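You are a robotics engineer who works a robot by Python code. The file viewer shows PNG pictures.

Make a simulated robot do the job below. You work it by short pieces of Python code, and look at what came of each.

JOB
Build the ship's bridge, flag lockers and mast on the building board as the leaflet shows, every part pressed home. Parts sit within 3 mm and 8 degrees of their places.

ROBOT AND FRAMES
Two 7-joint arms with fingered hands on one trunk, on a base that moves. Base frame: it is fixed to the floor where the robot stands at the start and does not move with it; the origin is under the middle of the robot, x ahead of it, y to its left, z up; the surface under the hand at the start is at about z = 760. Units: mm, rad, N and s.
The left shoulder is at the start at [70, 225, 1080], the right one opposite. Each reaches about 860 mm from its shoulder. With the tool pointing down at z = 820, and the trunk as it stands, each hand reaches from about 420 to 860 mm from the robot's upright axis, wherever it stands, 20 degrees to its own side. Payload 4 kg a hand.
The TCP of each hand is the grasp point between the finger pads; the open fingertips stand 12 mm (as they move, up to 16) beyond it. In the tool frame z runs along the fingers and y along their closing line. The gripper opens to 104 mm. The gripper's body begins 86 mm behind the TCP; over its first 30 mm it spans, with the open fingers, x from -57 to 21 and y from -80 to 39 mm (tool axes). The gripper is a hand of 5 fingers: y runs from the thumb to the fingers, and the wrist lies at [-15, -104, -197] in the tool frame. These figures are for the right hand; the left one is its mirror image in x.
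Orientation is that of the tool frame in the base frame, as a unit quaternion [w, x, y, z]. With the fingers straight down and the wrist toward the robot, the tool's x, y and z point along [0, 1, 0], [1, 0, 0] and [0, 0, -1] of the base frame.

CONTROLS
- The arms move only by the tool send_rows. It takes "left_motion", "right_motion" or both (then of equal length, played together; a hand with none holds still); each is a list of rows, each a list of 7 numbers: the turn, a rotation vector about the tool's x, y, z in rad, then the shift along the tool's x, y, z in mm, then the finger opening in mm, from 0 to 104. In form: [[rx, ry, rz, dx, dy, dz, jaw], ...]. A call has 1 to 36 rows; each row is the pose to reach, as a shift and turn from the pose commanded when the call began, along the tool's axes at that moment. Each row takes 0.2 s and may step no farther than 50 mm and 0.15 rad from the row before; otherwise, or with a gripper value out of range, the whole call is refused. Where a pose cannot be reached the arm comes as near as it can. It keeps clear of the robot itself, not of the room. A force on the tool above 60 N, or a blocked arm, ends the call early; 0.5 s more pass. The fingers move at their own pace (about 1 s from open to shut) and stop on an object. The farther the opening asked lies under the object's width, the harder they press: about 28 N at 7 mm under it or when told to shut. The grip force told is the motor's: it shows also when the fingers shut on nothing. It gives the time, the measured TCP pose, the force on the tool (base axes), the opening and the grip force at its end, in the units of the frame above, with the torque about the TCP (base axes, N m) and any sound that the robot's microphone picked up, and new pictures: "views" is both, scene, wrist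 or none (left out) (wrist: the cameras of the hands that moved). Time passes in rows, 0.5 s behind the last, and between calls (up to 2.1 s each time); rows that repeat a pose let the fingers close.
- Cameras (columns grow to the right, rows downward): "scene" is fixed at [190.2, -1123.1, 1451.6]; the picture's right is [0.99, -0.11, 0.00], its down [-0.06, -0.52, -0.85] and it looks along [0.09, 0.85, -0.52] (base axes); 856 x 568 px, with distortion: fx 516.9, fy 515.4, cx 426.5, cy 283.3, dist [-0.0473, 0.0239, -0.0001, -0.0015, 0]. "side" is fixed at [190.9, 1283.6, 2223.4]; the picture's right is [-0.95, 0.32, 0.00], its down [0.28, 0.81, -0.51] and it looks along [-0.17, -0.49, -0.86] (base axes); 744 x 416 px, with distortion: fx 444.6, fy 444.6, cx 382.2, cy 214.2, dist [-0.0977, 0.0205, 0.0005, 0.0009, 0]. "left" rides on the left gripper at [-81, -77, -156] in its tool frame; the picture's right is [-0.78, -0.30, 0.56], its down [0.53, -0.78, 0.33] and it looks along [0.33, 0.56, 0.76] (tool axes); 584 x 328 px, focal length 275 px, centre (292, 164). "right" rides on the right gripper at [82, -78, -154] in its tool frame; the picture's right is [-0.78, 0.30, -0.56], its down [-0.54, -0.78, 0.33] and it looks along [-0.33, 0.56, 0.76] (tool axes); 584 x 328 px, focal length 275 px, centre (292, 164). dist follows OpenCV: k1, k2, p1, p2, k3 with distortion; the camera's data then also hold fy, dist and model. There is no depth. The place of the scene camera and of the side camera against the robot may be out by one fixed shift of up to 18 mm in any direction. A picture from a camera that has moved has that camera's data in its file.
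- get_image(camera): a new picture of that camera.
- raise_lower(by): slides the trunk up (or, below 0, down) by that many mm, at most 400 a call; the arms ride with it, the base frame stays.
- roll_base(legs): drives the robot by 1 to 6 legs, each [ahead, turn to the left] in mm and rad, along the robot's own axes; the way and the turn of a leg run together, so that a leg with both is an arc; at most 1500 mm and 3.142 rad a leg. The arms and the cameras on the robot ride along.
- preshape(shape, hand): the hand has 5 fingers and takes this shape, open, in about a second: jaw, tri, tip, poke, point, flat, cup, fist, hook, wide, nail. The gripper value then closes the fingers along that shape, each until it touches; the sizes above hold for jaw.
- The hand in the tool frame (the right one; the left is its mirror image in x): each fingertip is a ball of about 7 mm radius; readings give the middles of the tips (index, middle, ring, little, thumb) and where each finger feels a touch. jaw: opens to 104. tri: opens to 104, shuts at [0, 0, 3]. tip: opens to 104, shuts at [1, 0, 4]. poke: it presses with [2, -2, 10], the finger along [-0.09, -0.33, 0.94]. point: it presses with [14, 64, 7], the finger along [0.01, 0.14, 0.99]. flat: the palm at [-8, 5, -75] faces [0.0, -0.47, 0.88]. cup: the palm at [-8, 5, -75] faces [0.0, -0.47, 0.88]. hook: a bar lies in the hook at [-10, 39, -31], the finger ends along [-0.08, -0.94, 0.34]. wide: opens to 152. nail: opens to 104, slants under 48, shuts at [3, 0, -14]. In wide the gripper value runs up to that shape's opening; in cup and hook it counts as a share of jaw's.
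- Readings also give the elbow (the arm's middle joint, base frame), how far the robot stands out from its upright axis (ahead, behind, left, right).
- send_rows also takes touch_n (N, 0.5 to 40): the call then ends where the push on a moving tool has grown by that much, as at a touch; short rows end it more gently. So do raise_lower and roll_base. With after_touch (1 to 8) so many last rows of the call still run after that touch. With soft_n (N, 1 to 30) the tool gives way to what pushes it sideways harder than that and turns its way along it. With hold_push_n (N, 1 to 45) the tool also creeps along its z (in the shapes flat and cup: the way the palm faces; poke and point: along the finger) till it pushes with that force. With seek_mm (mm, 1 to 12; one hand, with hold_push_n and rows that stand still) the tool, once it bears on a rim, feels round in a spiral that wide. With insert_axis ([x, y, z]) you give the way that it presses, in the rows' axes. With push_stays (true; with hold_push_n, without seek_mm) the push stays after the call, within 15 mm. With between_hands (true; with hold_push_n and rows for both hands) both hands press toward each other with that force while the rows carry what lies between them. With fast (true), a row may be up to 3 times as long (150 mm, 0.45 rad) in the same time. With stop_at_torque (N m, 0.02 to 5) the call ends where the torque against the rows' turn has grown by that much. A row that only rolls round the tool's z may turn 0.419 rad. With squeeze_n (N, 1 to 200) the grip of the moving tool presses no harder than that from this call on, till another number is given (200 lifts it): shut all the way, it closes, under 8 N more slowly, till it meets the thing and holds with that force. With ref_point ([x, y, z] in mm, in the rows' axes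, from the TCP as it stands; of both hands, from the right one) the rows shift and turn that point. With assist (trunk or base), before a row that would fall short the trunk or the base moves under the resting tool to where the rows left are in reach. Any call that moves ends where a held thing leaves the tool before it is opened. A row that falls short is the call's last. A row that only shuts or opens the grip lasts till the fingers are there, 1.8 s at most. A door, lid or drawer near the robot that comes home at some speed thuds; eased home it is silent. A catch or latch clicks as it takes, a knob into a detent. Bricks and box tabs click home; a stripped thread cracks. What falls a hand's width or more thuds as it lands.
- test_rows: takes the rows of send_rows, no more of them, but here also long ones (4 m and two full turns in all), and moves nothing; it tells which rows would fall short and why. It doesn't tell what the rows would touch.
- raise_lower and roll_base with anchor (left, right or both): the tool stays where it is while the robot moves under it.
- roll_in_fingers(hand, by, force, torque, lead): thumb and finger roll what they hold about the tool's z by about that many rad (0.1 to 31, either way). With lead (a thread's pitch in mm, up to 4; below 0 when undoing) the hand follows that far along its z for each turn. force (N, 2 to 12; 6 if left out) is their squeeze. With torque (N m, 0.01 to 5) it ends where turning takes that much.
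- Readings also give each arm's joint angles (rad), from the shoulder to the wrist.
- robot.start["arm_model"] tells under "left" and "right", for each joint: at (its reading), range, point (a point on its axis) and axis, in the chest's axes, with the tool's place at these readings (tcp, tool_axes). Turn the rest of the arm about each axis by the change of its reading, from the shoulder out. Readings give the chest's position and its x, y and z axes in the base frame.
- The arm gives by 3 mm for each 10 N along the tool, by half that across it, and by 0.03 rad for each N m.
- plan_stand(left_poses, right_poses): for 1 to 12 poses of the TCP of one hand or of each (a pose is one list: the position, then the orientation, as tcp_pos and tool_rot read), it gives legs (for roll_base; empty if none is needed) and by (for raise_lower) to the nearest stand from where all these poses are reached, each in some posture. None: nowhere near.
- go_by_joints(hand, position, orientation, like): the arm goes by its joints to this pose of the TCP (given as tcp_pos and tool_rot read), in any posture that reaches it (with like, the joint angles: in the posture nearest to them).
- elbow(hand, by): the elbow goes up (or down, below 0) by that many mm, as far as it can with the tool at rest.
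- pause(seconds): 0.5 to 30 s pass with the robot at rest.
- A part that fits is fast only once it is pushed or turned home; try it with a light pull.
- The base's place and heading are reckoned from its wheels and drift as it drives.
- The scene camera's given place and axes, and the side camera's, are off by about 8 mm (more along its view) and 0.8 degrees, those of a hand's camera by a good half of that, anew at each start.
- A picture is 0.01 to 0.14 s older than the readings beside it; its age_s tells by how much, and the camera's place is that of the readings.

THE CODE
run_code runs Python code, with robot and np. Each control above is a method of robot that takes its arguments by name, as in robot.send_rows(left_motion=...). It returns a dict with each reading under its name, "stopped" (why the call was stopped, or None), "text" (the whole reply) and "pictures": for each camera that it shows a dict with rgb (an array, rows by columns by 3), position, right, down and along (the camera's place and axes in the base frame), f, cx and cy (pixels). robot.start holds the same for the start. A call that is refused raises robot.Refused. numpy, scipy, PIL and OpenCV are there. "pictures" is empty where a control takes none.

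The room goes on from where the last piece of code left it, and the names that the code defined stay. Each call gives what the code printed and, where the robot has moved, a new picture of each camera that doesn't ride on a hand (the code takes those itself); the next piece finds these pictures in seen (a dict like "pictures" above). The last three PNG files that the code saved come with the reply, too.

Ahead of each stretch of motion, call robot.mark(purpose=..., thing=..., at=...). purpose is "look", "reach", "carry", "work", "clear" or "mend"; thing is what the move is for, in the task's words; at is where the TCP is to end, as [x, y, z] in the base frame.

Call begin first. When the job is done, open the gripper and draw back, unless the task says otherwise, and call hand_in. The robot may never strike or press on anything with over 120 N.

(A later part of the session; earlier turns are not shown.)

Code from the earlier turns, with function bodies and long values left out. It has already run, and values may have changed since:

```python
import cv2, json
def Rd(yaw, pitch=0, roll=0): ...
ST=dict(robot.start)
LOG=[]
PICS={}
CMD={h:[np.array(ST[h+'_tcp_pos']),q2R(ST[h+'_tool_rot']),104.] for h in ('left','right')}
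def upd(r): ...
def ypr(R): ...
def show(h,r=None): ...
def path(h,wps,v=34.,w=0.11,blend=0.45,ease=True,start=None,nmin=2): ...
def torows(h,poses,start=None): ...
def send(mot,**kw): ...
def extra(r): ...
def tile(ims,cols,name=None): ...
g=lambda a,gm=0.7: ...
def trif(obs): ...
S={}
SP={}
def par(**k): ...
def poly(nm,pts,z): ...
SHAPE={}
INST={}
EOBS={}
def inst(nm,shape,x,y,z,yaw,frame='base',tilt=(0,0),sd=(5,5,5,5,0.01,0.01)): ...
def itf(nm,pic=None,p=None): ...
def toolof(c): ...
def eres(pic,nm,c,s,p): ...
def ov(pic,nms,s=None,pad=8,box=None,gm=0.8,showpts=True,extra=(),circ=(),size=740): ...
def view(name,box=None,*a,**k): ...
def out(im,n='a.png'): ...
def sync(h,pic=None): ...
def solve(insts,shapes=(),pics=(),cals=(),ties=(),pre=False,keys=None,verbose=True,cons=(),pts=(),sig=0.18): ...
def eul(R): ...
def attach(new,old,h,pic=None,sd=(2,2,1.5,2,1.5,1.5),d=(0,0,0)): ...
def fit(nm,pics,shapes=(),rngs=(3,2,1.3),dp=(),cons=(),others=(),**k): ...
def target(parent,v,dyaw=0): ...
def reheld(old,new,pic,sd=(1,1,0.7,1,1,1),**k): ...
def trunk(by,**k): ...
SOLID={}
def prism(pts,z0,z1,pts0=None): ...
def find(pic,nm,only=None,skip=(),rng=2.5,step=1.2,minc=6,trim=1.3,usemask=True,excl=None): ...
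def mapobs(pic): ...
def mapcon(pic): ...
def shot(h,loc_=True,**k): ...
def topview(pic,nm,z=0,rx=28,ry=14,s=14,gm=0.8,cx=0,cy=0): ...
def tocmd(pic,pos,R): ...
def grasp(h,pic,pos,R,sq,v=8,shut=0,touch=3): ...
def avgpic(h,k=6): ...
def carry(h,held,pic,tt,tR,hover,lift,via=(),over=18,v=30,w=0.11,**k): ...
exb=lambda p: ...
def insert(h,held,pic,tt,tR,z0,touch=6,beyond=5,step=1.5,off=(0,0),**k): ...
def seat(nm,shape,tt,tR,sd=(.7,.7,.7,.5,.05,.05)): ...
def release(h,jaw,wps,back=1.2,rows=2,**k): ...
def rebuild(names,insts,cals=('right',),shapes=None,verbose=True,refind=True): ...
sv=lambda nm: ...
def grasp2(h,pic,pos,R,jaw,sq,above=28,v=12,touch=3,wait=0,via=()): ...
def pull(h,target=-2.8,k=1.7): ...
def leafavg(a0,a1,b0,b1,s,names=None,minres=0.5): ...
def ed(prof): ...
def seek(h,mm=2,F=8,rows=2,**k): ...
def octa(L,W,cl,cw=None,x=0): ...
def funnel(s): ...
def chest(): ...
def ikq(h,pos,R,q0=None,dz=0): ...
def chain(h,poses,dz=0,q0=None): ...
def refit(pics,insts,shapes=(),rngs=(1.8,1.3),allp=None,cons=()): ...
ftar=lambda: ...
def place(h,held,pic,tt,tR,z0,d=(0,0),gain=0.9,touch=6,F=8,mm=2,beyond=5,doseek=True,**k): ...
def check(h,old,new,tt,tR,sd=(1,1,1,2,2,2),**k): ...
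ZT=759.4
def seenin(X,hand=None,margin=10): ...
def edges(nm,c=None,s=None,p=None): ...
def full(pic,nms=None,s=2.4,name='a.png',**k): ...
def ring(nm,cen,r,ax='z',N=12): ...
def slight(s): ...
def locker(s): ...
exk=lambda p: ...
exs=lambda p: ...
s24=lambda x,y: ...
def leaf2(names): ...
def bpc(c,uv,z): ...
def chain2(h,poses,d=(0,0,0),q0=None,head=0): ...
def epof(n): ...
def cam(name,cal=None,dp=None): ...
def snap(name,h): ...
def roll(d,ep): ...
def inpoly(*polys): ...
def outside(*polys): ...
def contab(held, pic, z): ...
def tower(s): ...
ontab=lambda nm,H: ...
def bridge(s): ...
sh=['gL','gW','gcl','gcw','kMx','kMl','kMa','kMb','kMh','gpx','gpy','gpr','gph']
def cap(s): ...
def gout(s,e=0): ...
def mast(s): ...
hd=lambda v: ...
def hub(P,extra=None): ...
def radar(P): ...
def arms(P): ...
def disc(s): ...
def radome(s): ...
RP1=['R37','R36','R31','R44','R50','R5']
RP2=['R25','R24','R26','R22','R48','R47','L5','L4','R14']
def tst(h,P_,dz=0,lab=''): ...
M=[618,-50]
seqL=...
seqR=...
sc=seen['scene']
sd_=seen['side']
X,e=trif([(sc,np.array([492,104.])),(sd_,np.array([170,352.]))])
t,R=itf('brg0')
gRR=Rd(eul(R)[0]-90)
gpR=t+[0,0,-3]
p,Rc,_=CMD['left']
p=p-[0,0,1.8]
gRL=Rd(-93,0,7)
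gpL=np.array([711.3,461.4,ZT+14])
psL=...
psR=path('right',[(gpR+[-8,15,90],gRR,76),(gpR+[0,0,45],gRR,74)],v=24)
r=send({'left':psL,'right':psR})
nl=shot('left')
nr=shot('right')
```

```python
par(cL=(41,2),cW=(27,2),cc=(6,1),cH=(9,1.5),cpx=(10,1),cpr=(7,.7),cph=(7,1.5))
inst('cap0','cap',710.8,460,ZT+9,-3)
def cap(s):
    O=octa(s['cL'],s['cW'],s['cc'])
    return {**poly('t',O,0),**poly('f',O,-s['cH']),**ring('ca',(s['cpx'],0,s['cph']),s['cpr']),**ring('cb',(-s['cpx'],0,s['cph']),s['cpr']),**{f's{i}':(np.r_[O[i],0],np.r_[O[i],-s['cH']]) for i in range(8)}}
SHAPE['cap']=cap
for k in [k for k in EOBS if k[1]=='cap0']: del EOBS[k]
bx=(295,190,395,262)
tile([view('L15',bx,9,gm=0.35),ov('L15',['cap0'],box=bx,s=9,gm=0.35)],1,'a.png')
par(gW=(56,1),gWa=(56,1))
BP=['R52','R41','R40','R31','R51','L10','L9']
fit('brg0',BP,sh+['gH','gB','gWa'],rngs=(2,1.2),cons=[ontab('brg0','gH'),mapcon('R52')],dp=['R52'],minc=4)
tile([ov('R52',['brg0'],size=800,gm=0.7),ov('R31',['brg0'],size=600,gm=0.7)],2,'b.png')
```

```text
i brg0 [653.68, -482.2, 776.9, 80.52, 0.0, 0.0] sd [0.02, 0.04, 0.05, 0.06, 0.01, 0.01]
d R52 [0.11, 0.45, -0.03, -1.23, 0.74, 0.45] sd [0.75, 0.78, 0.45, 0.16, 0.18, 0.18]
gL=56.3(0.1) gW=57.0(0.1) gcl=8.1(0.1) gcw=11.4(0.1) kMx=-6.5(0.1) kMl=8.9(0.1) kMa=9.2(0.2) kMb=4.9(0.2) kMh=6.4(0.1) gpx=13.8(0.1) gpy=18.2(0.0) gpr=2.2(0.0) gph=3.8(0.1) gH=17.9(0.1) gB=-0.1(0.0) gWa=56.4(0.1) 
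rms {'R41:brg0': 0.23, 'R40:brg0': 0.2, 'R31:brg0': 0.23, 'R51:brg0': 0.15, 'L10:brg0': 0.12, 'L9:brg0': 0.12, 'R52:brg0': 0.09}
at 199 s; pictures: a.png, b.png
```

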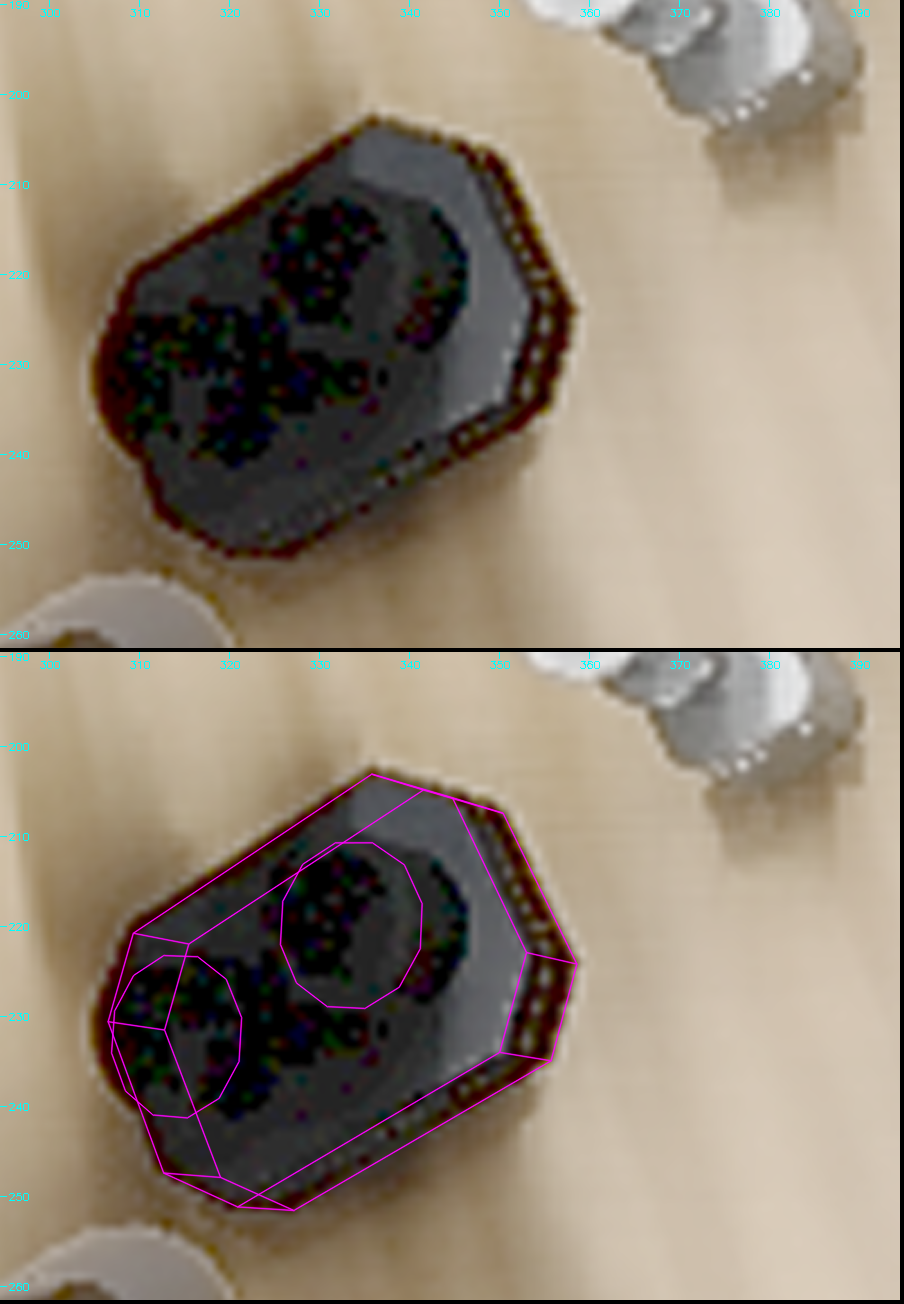

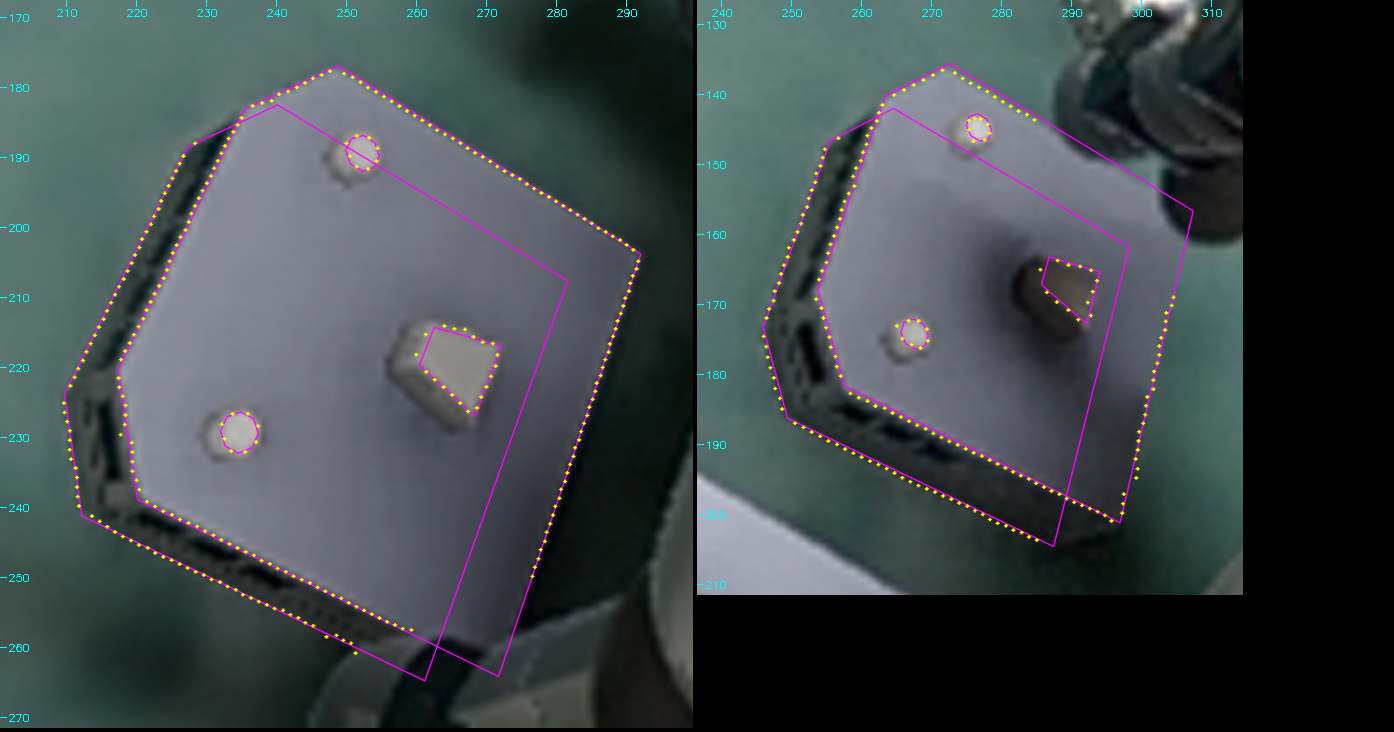

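```python
def facing(nm,pic,pre='t'):
    """top edges whose side wall is seen (so they are not on the outline)"""
    c=cam(pic); t,R=itf(nm,c if INST[nm]['frame']==c['hand'] else None); o=[]
    for k,(a,b) in edges(nm,c).items():
        if k[0]==pre and k[1:].isdigit():
            m=(a+b)/2; n_=np.cross(b-a,R[:,2]); n_*=np.sign(n_@(m-t))
            if n_@(c['position']-m)>0: o.append(k)
    return o
CPs=['L15','L3','L0']; S['cph']=10; SP['cph']=(10,1.5)
for rg in (1.5,1.1,1.0):
    for p_ in CPs:
        o=find(p_,'cap0',rng=rg,trim=0.8,minc=3,skip=['s','c'])
        if p_!='L15':
            for k in facing('cap0',p_): o.pop(k,None)
        else:
            for k in ['t2','t3','t4']: o.pop(k,None) if k=='t3' else None
    solve(['cap0'],['cL','cW','cc','cH'],keys=[(p_,'cap0') for p_ in CPs],cons=[ontab('cap0','cH')],verbose=rg==1.0)
tile([ov(p_,['cap0'],size=640 if p_=='L15' else 340,gm=0.4) for p_ in CPs],3,'a.png')
t,R=itf('cap0')
for ro in (3,4,5):
    gRL=Rd(eul(R)[0]-90,0,ro); cp,cR=tocmd('L15',np.r_[t[:2],ZT+12],gRL); print(ro,robot.test_rows(left_motion=torows('left',[(cp+[0,0,20],cR,40),(cp,cR,40)]))['text'][:150])
```

```text
i cap0 [710.73, 459.58, 768.39, -3.43, 0.0, -0.0] sd [0.07, 0.04, 0.12, 0.21, 0.01, 0.01]
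cL=41.5(0.1) cW=27.9(0.1) cc=5.9(0.1) cH=8.9(0.1) 
rms {'L15:cap0': 0.09, 'L3:cap0': 0.15, 'L0:cap0': 0.17}
3 every row is in reach
left fingertips at the last pose, as now bent (base frame): [[699.0, 431.0, 767.0], [717.0, 430.0, 769.0], [732.0, 466.0, 829.0]
4 every row is in reach
left fingertips at the last pose, as now bent (base frame): [[699.0, 431.0, 767.0], [717.0, 430.0, 770.0], [731.0, 466.0, 830.0]
5 every row is in reach
left fingertips at the last pose, as now bent (base frame): [[699.0, 431.0, 767.0], [717.0, 430.0, 770.0], [730.0, 466.0, 830.0]
at 199 s; pictures: scene, side, a.png
```

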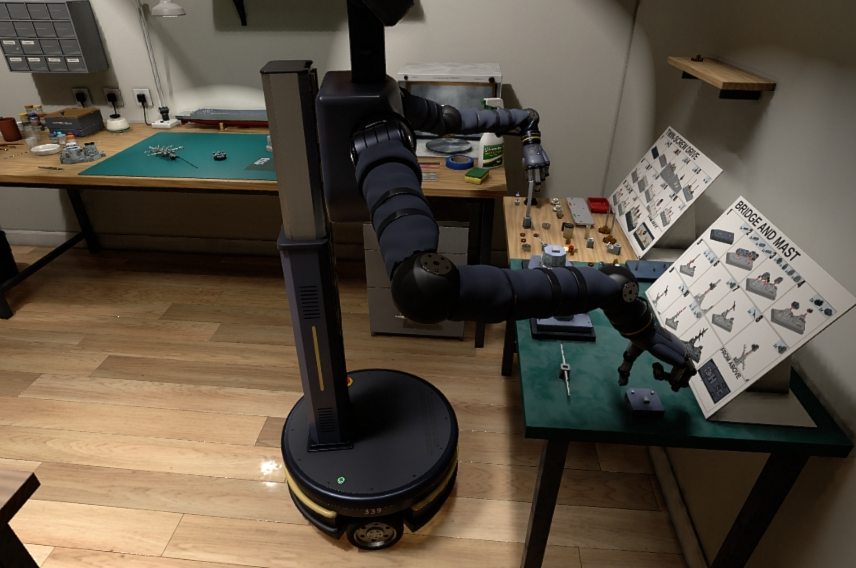

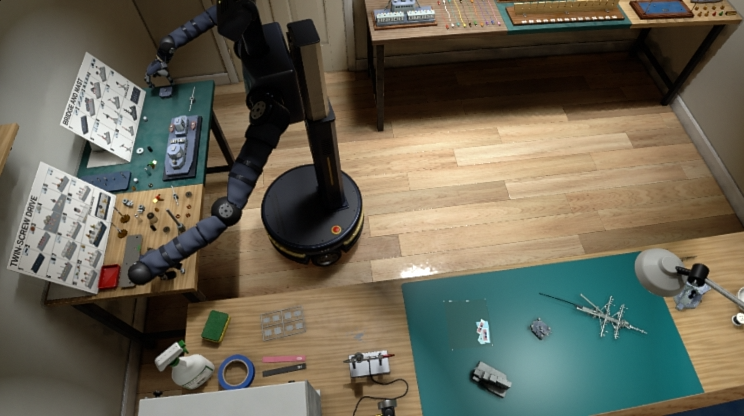

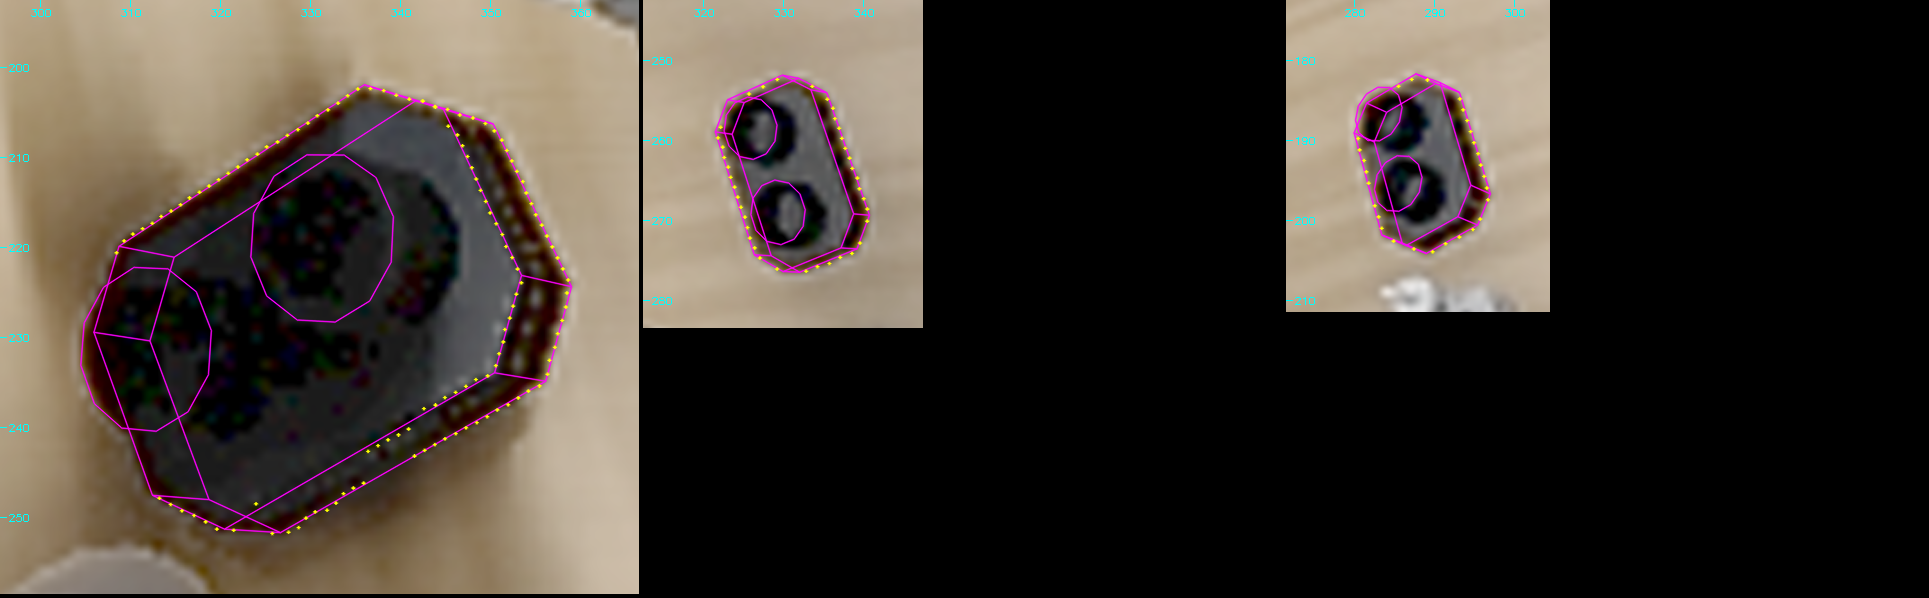

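```python
t,R=itf('cap0'); gRL=Rd(eul(R)[0]-90,0,4); gpL=np.r_[t[:2],ZT+13.0]+gRL@np.array([0,0.5,0])
t,R=itf('brg0'); gRR=Rd(eul(R)[0]-90); gpR=t+[0,0,-3]+gRR@np.array([0,1.0,0])
cL,RL=tocmd('L15',gpL,gRL); cR_,RR=tocmd('R52',gpR,gRR)
psL=path('left',[(cL+[0,0,22],RL,42),(cL,RL,42)],v=12,w=0.08); psR=path('right',[(cR_+[0,0,24],RR,70),(cR_,RR,70)],v=12,w=0.08)
r=send({'left':psL,'right':psR},touch_n=3); show('left'); show('right'); print(r.get('left_touch'),r.get('right_touch'))
if not r['stopped']:
    r=send({'left':[(cL,RL,0)]*2,'right':[(cR_,RR,0)]*2},squeeze_n=15); show('left'); show('right'); extra(r)
    for h in ('left','right'): print(ST[h+'_fingertips'],r.get(h+'_touch'))
nl=shot('left'); nr=shot('right'); print(nl,nr)
attach('cL1','cap0','left',nl); attach('gR1','brg0','right',nr)
tile([ov(nl,['cL1'],size=700,gm=0.4,pad=25),ov(nr,['gR1'],size=700,gm=0.7,pad=25)],2,'a.png')
```

```text
left t 201.4 pos [709.3 460.  774.9] ypr [-92.9  -0.1   4. ] F [1.1, 0.1, -0.3] M [-0.01, -0.02, -0.04] gap 43.4 grip 0.1 stopped None
   q [1.065, 0.693, -0.75, 0.38, 1.59, -1.639, -2.101] chest [139.8, -1.2, 1155.1]
right t 201.4 pos [ 656.6 -484.5  772. ] ypr [-9.5 -0.1 -0.1] F [-0.4, -0.3, -0.7] M [-0.02, -0.04, 0.01] gap 69.1 grip 0.1 stopped None
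   q [0.264, 1.258, -0.559, 1.651, 0.876, -0.759, 0.606] chest [139.8, -1.2, 1155.1]
None None
left t 203.0 pos [709.9 459.6 777.5] ypr [-93.   -0.1   4.2] F [0.0, 0.1, 6.2] M [0.16, 0.11, 0.02] gap 22.5 grip 10.9 stopped None
   q [1.068, 0.695, -0.75, 0.384, 1.59, -1.641, -2.098] chest [139.3, -1.4, 1155.7]
right t 203.0 pos [ 656.2 -484.9  772.4] ypr [-9.4 -0.1 -0.1] F [0.9, -0.1, 0.0] M [-0.02, -0.01, 0.02] gap 50.4 grip 15.1 stopped None
   q [0.264, 1.258, -0.559, 1.651, 0.876, -0.759, 0.606] chest [139.3, -1.4, 1155.7]
  >> left joints allow a turn about the tool's z of: [0.0, -4.538]
  >> right joints allow a turn about the tool's z of: [3.142, -2.269]
[[-7.5, 15.4, 3.9], [8.8, 17.4, 2.6], [25.2, -7.5, -59.7], [35.0, -7.5, -66.1], [0.4, -13.5, 2.0]] [[-8.3, 12.1, 4.5], [8.8, 12.5, 4.6], None, None, [2.7, -14.3, 8.5]]
[[9.1, 32.3, 3.6], [-9.3, 33.1, 3.6], [-24.9, -7.6, -59.5], [-35.6, -7.4, -66.6], [-0.1, -33.7, 2.6]] [[9.2, 26.2, 3.7], [-9.3, 27.7, 4.0], None, None, [-0.3, -28.6, 3.3]]
d L16 [0.46, -1.35, 0.48, -0.06, 0.1, -1.46] sd [0.69, 0.68, 0.68, 0.42, 0.37, 0.35]
rms {}
map 45 0.04
true-cmd [-1.83, -0.25, 5.69] [0.22, -0.19, -0.05]
d R53 [-0.45, 0.39, 0.37, -0.23, 1.56, 0.3] sd [0.84, 0.83, 0.81, 0.32, 0.24, 0.27]
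rms {}
map 7 0.11
true-cmd [-1.54, -1.19, 0.39] [-0.28, -0.1, -0.22]
L16 R53
at 203 s; pictures: scene, side, a.png
```

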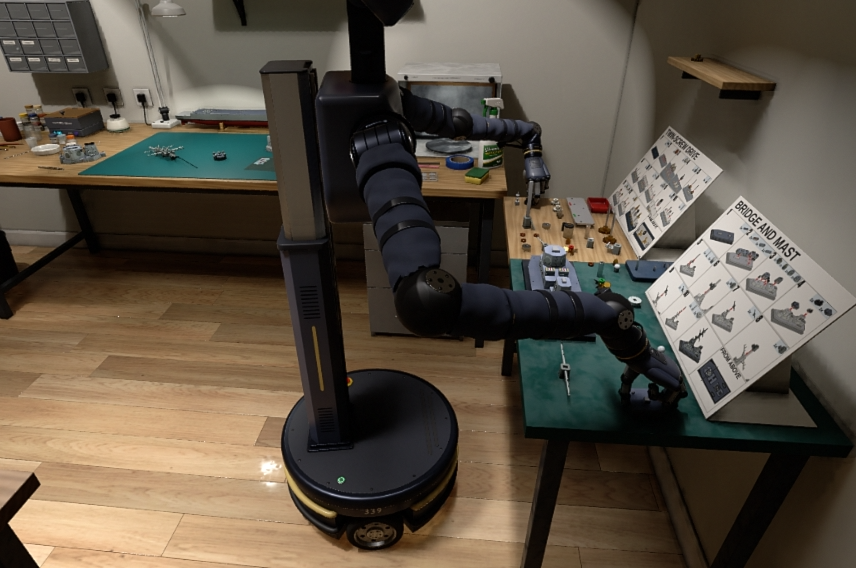

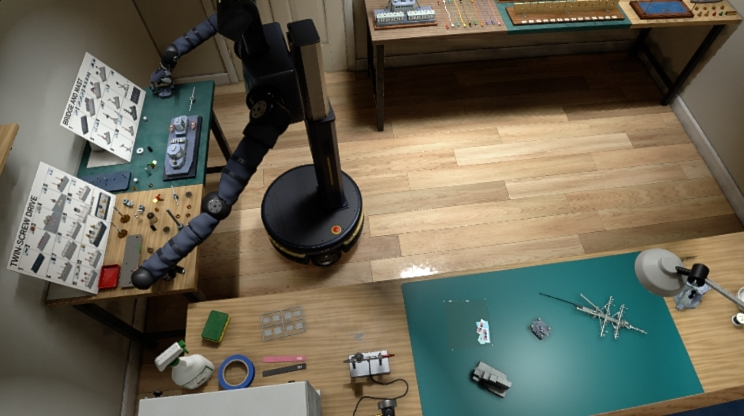

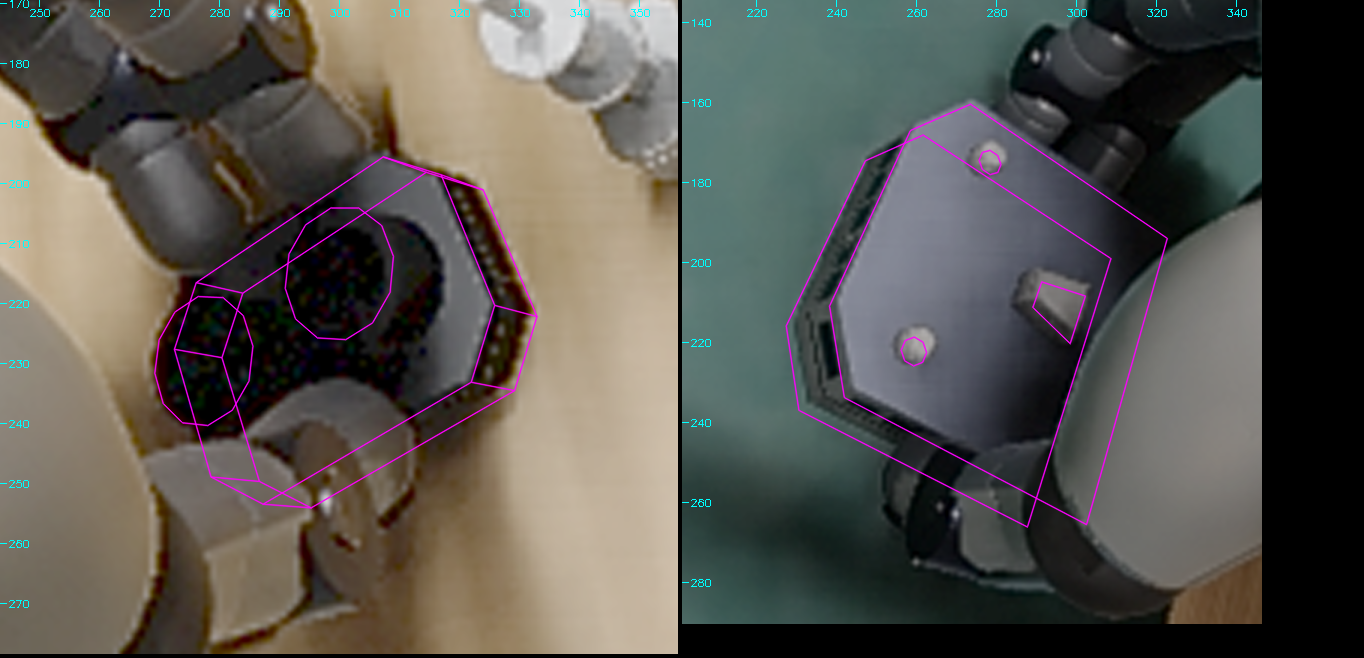

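```python
fit('gR1',['R53'],minc=4); print(itf('gR1',cam('R53'))[0],eul(itf('gR1',cam('R53'))[1]))
robot.mark(purpose='mend',thing='funnel cap',at=gpL.round().tolist())
t,R=itf('cap0'); gRL=Rd(eul(R)[0]-90,2,3); RL2=gRL@Rd(eul(R)[0]-90,0,4).T@RL
psL=[(cL+[0,0,3],RL,42)]*2+path('left',[(cL+[0.7,0,24],RL2,42)],start=[cL+[0,0,3],RL,42],v=14)
psR=path('right',[(cR_+[0,0,40],None),(cR_+[-8,40,110],None)],v=26)
r=send({'left':psL,'right':psR}); show('left'); show('right')
nl=shot('left'); print(nl,toolof(cam(nl))[0],ypr(toolof(cam(nl))[1]),ST['left_fingertips'])
out(ov(nl,['cap0'],size=700,gm=0.4,pad=25),'a.png')
```

```text
i gR1 [0.54, 1.36, 3.71, 90.43, 0.06, 0.43] sd [0.08, 0.06, 0.18, 0.11, 0.15, 0.16]
rms {'R53:gR1': 0.09}
[ 655.7 -483.1  776.5] [81.   0.1  0.5]
left t 204.8 pos [710.2 460.  797.2] ypr [-92.9   1.9   3.1] F [0.1, 0.5, 0.3] M [0.03, 0.01, -0.01] gap 41.9 grip 0.1 stopped None
   q [1.122, 0.686, -0.747, 0.332, 1.583, -1.703, -2.1] chest [139.6, -0.6, 1154.4]
right t 204.8 pos [ 648.2 -443.3  883.5] ypr [-9.5 -0.1 -0.2] F [-0.5, -0.1, 0.1] M [0.01, 0.0, 0.0] gap 49.6 grip 15.7 stopped None
   q [0.365, 1.384, -0.471, 1.911, 0.967, -1.016, 0.709] chest [139.6, -0.6, 1154.4]
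d L17 [0.25, -0.71, -0.26, -0.12, -0.32, -0.43] sd [0.66, 0.67, 0.68, 0.42, 0.36, 0.35]
rms {}
map 52 0.04
true-cmd [-2.14, -0.42, 2.65] [0.24, -0.21, -0.09]
L17 [711.1 458.  796.4] [-93.    1.8   3.1] [[-8.9, 27.2, 4.2], [8.2, 28.2, 3.6], [24.9, -7.0, -55.5], [36.0, -7.7, -62.2], [-0.3, -29.2, 2.9]]
at 205 s; pictures: scene, side, a.png
```

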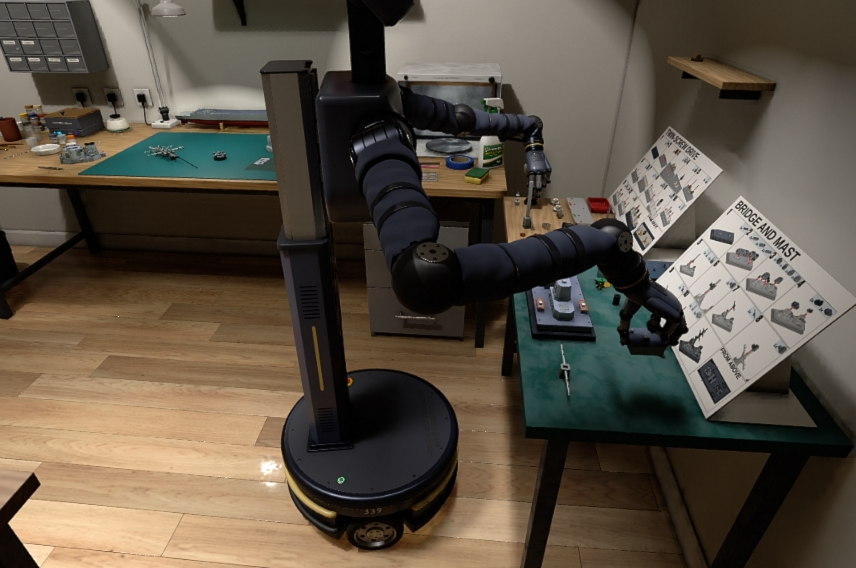

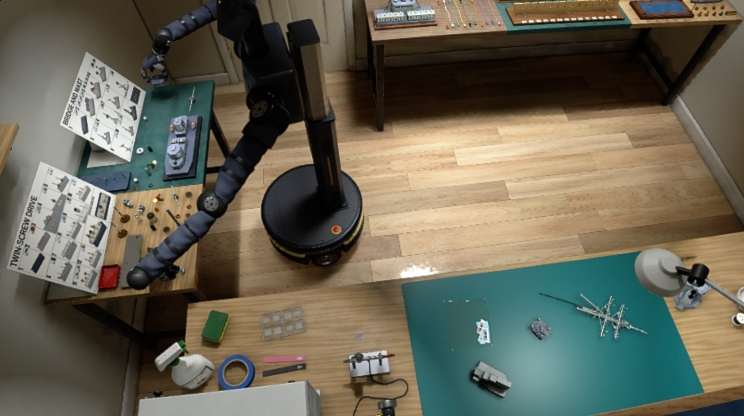

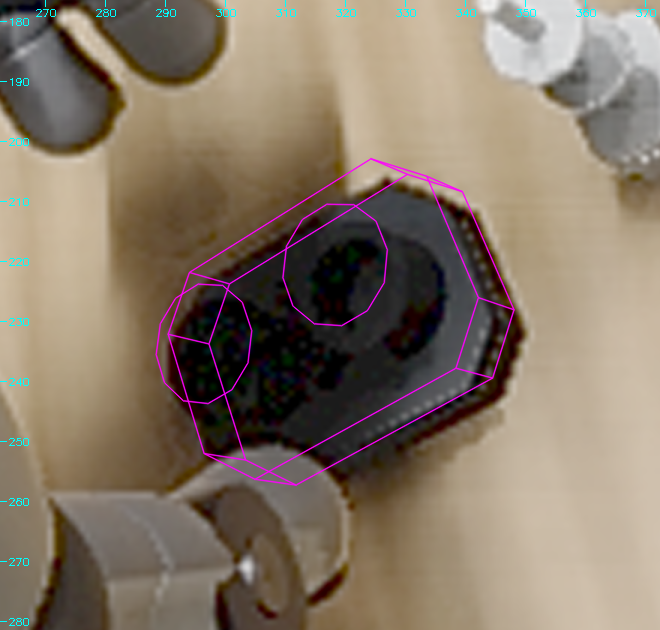

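```python
def fitcap(nm,pic,rngs=(2.5,1.5,1.0),inner=True,**k):
    for rg in rngs:
        o=find(pic,nm,rng=rg,trim=0.8,minc=3,skip=['s','c'],**k)
        if rg>1.3 or not inner:
            for kk in facing(nm,pic): o.pop(kk,None)
        solve([nm],keys=[(pic,nm)],verbose=rg==rngs[-1])
inst('cap1','cap',710.3,461.8,ZT+9,-3.4,sd=(3,3,.2,3,.01,.01)); fitcap('cap1','L17')
robot.mark(purpose='reach',thing='funnel cap',at=[711,459,771])
r=trunk(-25.6,touch_n=2.5); show('left'); print(r.get('left_touch'))
nl=shot('left'); print(nl,toolof(cam(nl))[0],ypr(toolof(cam(nl))[1]),ST['left_fingertips'])
out(ov(nl,['cap1'],size=700,gm=0.4,pad=25),'a.png')
```

```text
i cap1 [710.27, 462.1, 768.31, -4.81, 0.0, 0.0] sd [0.07, 0.08, 0.18, 0.23, 0.01, 0.01]
rms {'L17:cap1': 0.09}
chest [139.2, -0.6, 1131.9] the force on the tool changed by as much as was asked; the commanded pose is now the measured one
left t 207.1 pos [711.4 459.3 773.7] ypr [-92.9   1.6   3.1] F [0.8, -0.2, 0.3] M [0.02, 0.01, -0.01] gap 41.9 grip 0.1 stopped the force on the tool changed by as much as was asked; the commanded pose is now the measured one
   q [1.127, 0.679, -0.75, 0.316, 1.58, -1.7, -2.107] chest [139.2, -0.6, 1131.9]
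[None, None, None, None, [-4.2, -33.1, 11.4]]
d L18 [-0.52, -0.12, 0.51, -0.36, 0.36, -0.63] sd [0.68, 0.67, 0.68, 0.42, 0.36, 0.35]
rms {}
map 49 0.05
true-cmd [-1.32, -0.7, 4.76] [0.26, -0.35, -0.12]
L18 [711.9 457.7 772.9] [-93.    1.7   3.1] [[-8.9, 27.2, 4.2], [8.2, 28.2, 3.6], [24.9, -7.0, -55.5], [36.0, -7.7, -62.2], [-0.3, -29.2, 2.9]]
at 207 s; pictures: scene, side, a.png
```

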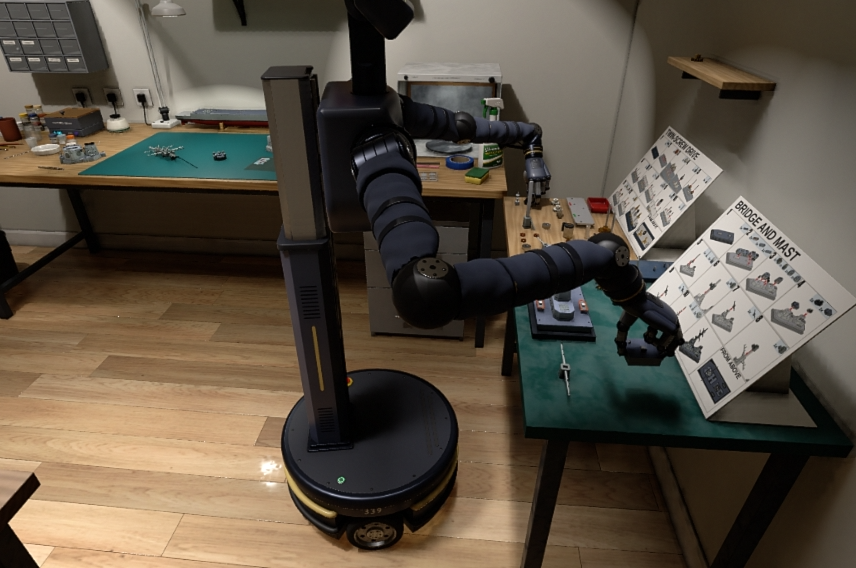

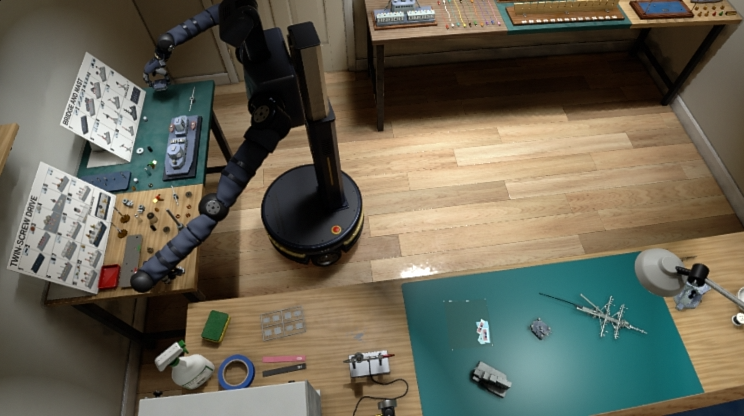

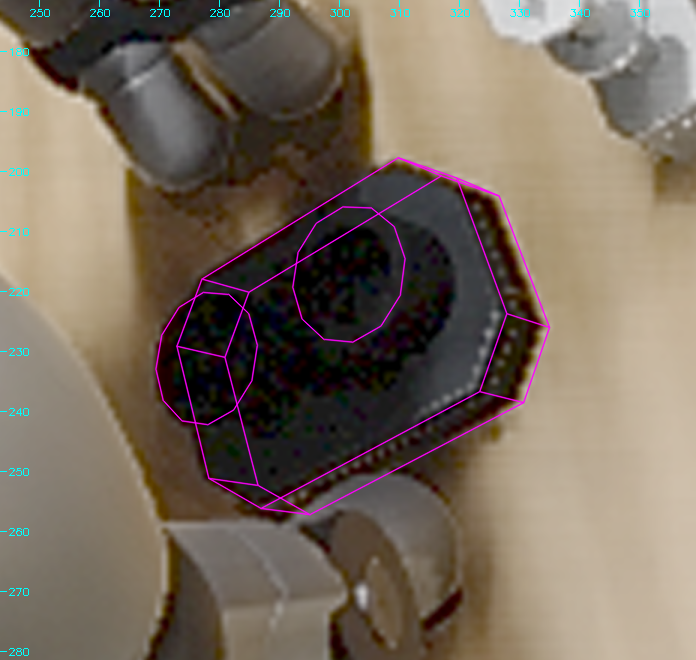

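```python
CMD['right'][0][2]+=25.6-(1154.4-ST['chest position'][2])
sync('left'); p,R,_=CMD['left']
r=send({'left':[(p-[0,0,0.6],R,0)]*2},squeeze_n=10); show('left'); extra(r); print(ST['left_fingertips'],r.get('left_touch'))
nl=shot('left'); print(nl,toolof(cam(nl))[0]); attach('cL1','cap1','left',nl,d=(3,0,0),sd=(3,2,0.7,3,2,2))
visC=outside([(262,218),(274,214),(287,204),(306,190),(330,192),(342,225),(334,242),(316,244),(308,228),(285,232),(262,240)])
fitcap('cL1',nl,rngs=(3.5,2.5,1.5,1.0),usemask=False,excl=visC); print(itf('cL1',cam(nl))[0],eul(itf('cL1',cam(nl))[1]))
out(ov(nl,['cL1'],size=800,gm=0.4,pad=25),'a.png')
```

```text
left t 208.6 pos [711.5 459.5 773.6] ypr [-92.9   1.6   3.1] F [-0.1, 0.6, 1.5] M [0.01, -0.03, 0.0] gap 23.4 grip 10.4 stopped None
   q [1.131, 0.675, -0.752, 0.304, 1.578, -1.7, -2.114] chest [139.0, -0.8, 1131.9]
  >> left joints allow a turn about the tool's z of: [0.0, -4.363]
[[-8.9, 18.7, 3.8], [8.9, 16.6, 3.8], [25.3, -7.3, -58.8], [35.4, -7.7, -64.1], [0.4, -21.0, 3.0]] [[-8.7, 13.0, 4.3], [9.3, 12.8, 5.7], None, None, [-0.2, -15.3, 3.3]]
d L19 [-0.68, 0.01, 0.25, -0.48, 0.35, -0.42] sd [0.68, 0.67, 0.68, 0.42, 0.36, 0.35]
rms {}
map 49 0.05
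true-cmd [0.49, -1.41, -0.04] [-0.12, 0.05, -0.01]
L19 [711.9 457.9 773.1]
i cL1 [-0.73, -1.65, -4.31, 90.67, 2.58, 2.04] sd [0.19, 0.15, 0.42, 0.34, 0.37, 0.32]
rms {'L19:cL1': 0.09}
[710.5 458.6 768.6] [-2.3 -0.5  0.3]
at 209 s; pictures: scene, side, a.png
```

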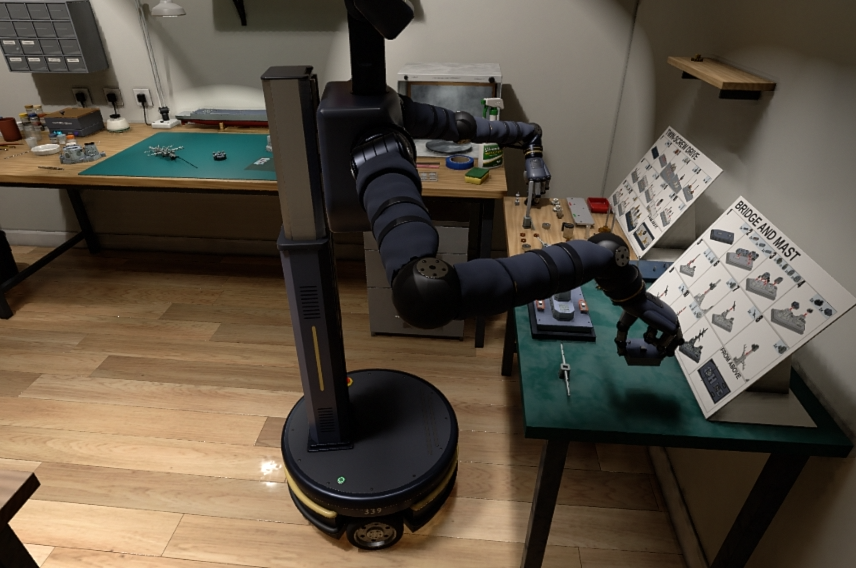

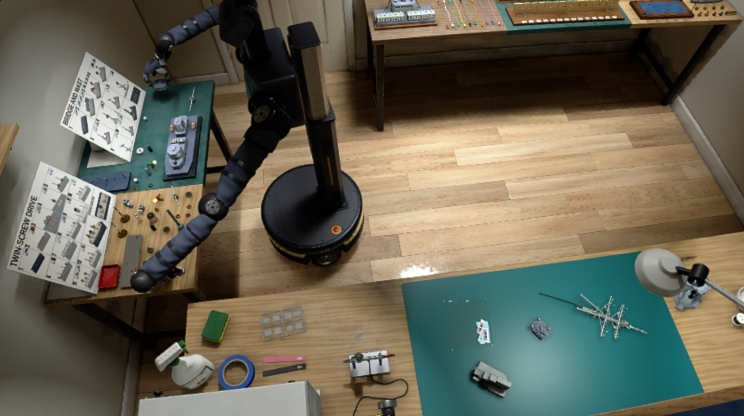

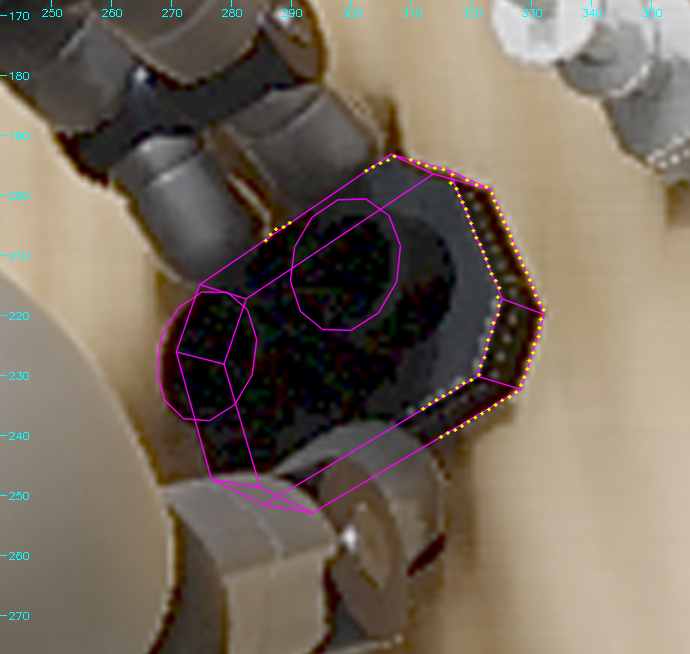

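```python
tt,tR=target('tow',[S['kWx']*0,0,S['gH']])
robot.mark(purpose='carry',thing='bridge and funnel cap',at=tt.round().tolist())
r=trunk(130); show('left'); print(ST['left_fingertips'],r.get('left_touch'))
nl=shot('left',verbose=False); I=INST['cL1']; INST['cL2']=dict(I,p=I['p'].copy(),p0=I['p'].copy(),sd=np.array([1,1,.7,1.5,2,2])); fitcap('cL2',nl,usemask=False,excl=visC)
nr=shot('right'); reheld('gR1','gR2',nr,minc=4); print(nl,nr)
tile([ov(nl,['cL2'],size=600,gm=0.4,pad=25),ov(nr,['gR2'],size=600,gm=0.7,pad=25)],2,'a.png')
show('right'); print(CMD['right'][0])
```

```text
chest [140.1, -0.6, 1262.0] None
left t 210.7 pos [711.1 459.3 902.2] ypr [-92.8   1.8   3.1] F [-1.2, -0.1, 0.1] M [0.01, 0.06, -0.01] gap 20.2 grip 10.4 stopped None
   q [1.131, 0.674, -0.761, 0.298, 1.587, -1.698, -2.119] chest [140.1, -0.6, 1262.0]
[[-8.2, 15.0, 3.1], [8.6, 16.7, 4.9], [25.6, -4.4, -65.9], [37.3, -5.9, -71.1], [-0.3, -17.3, 2.7]] [[-9.9, 11.4, 4.1], [4.5, 15.3, 13.3], None, None, [-0.2, -11.8, 4.3]]
i cL2 [1.2, -2.81, -4.48, 92.63, -0.99, 12.24] sd [0.21, 0.17, 0.47, 0.42, 0.53, 0.36]
rms {'L20:cL2': 0.13}
d R54 [0.09, 1.08, 1.53, -1.06, 1.0, -0.53] sd [0.59, 0.66, 0.38, 0.24, 0.23, 0.19]
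rms {'R54:deck': 0.01}
map 73 0.03
true-cmd [-1.02, 0.01, -2.24] [-0.31, -0.16, -0.24]
i gR2 [0.81, 1.04, 2.92, 90.78, -0.31, 0.2] sd [0.07, 0.06, 0.15, 0.1, 0.14, 0.14]
rms {'R54:gR2': 0.1}
L20 R54
right t 210.7 pos [ 649.3 -442.9  988.5] ypr [-9.5 -0.1 -0.1] F [0.0, -0.2, 0.5] M [-0.03, 0.03, -0.02] gap 49.8 grip 15.4 stopped None
   q [0.358, 1.381, -0.473, 1.906, 0.963, -1.009, 0.709] chest [140.1, -0.6, 1262.0]
[ 648.5 -443.1  989.9]
at 211 s; pictures: scene, side, a.png
```

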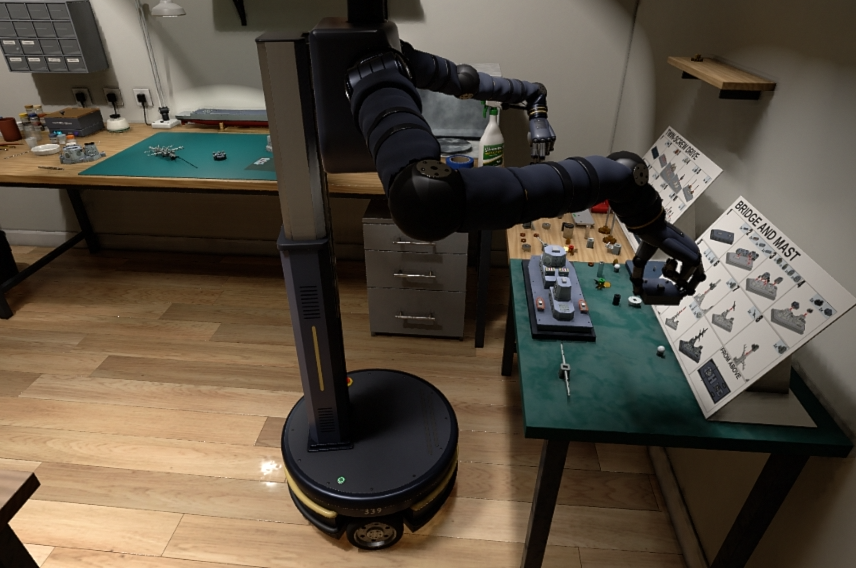

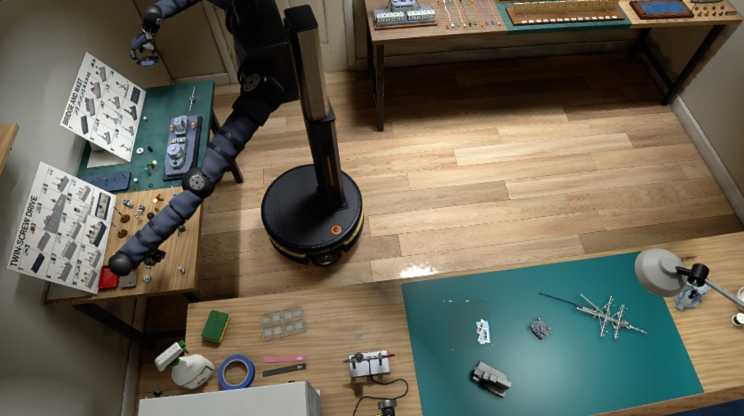

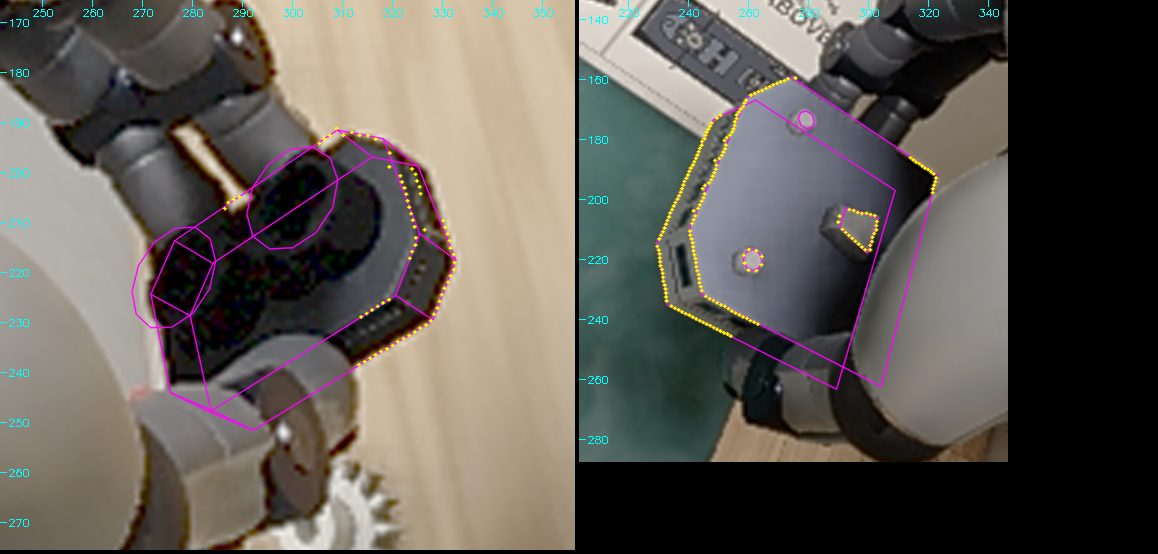

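```python
n2=shot('left',verbose=False); print(ST['left_fingertips'])
bx=(255,180,345,262)
best=[]
for ro in (15,22,30):
  for dy in (0,2):
    I=INST['cL1']; p=I['p'].copy(); p[5]=ro; p[0]+=2+dy; p[2]-=2
    INST['cT']=dict(I,p=p.copy(),p0=p.copy(),sd=np.array([3,3,2,5,5,8]))
    for rg in (3,2.5,1.5,1.0):
        o=find(n2,'cT',rng=rg,trim=0.8,minc=3,skip=['s','c'],usemask=False,excl=outside([(268,213),(286,205),(306,187),(330,190),(342,225),(334,242),(314,242),(308,226),(285,236),(268,243)]))
        if rg>2: [o.pop(kk,None) for kk in facing('cT',n2)]
        solve(['cT'],keys=[(n2,'cT')],verbose=False)
    e=eres(n2,'cT',cam(n2),S,INST['cT']['p']); best.append((np.mean(np.minimum(e**2,.5)),len(e),INST['cT']['p'].copy())); print(np.round(best[-1][0],3),len(e),np.round(best[-1][2],1))
INST['cT']['p']=min(best,key=lambda b:b[0])[2]
c=cam(n2); tp_,tR_=toolof(c)
tile([view(n2,bx,8,gm=0.4),ov(n2,['cT'],box=bx,s=8,gm=0.4,showpts=False,circ=[(tp_+tR_@np.array(t),7) for t in PICS[n2]['tips']])],2,'a.png')
r=robot.get_image(camera='scene')['pictures']['scene']; out(cv2.resize(g(r['rgb'][110:180,505:585],0.5),None,fx=9,fy=9,interpolation=cv2.INTER_CUBIC),'b.png')
```

```text
[[-8.2, 15.0, 3.1], [8.6, 16.7, 4.9], [25.6, -4.4, -65.9], [37.3, -5.9, -71.1], [-0.3, -17.3, 2.7]]
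0.039 82 [ 0.6 -3.8 -2.9 91.5  0.3 19.2]
0.024 81 [ 0.4 -3.9 -2.7 91.5  0.5 19.3]
0.039 88 [ 1.5 -3.1 -4.4 89.4 -0.2 15.1]
0.039 82 [ 0.5 -3.8 -2.9 91.5  0.2 19.2]
0.041 82 [ 0.6 -3.8 -2.9 91.5  0.2 19.1]
0.107 66 [  6.   -1.9 -10.3  92.4 -10.9  28.2]
at 211 s; pictures: a.png, b.png
```

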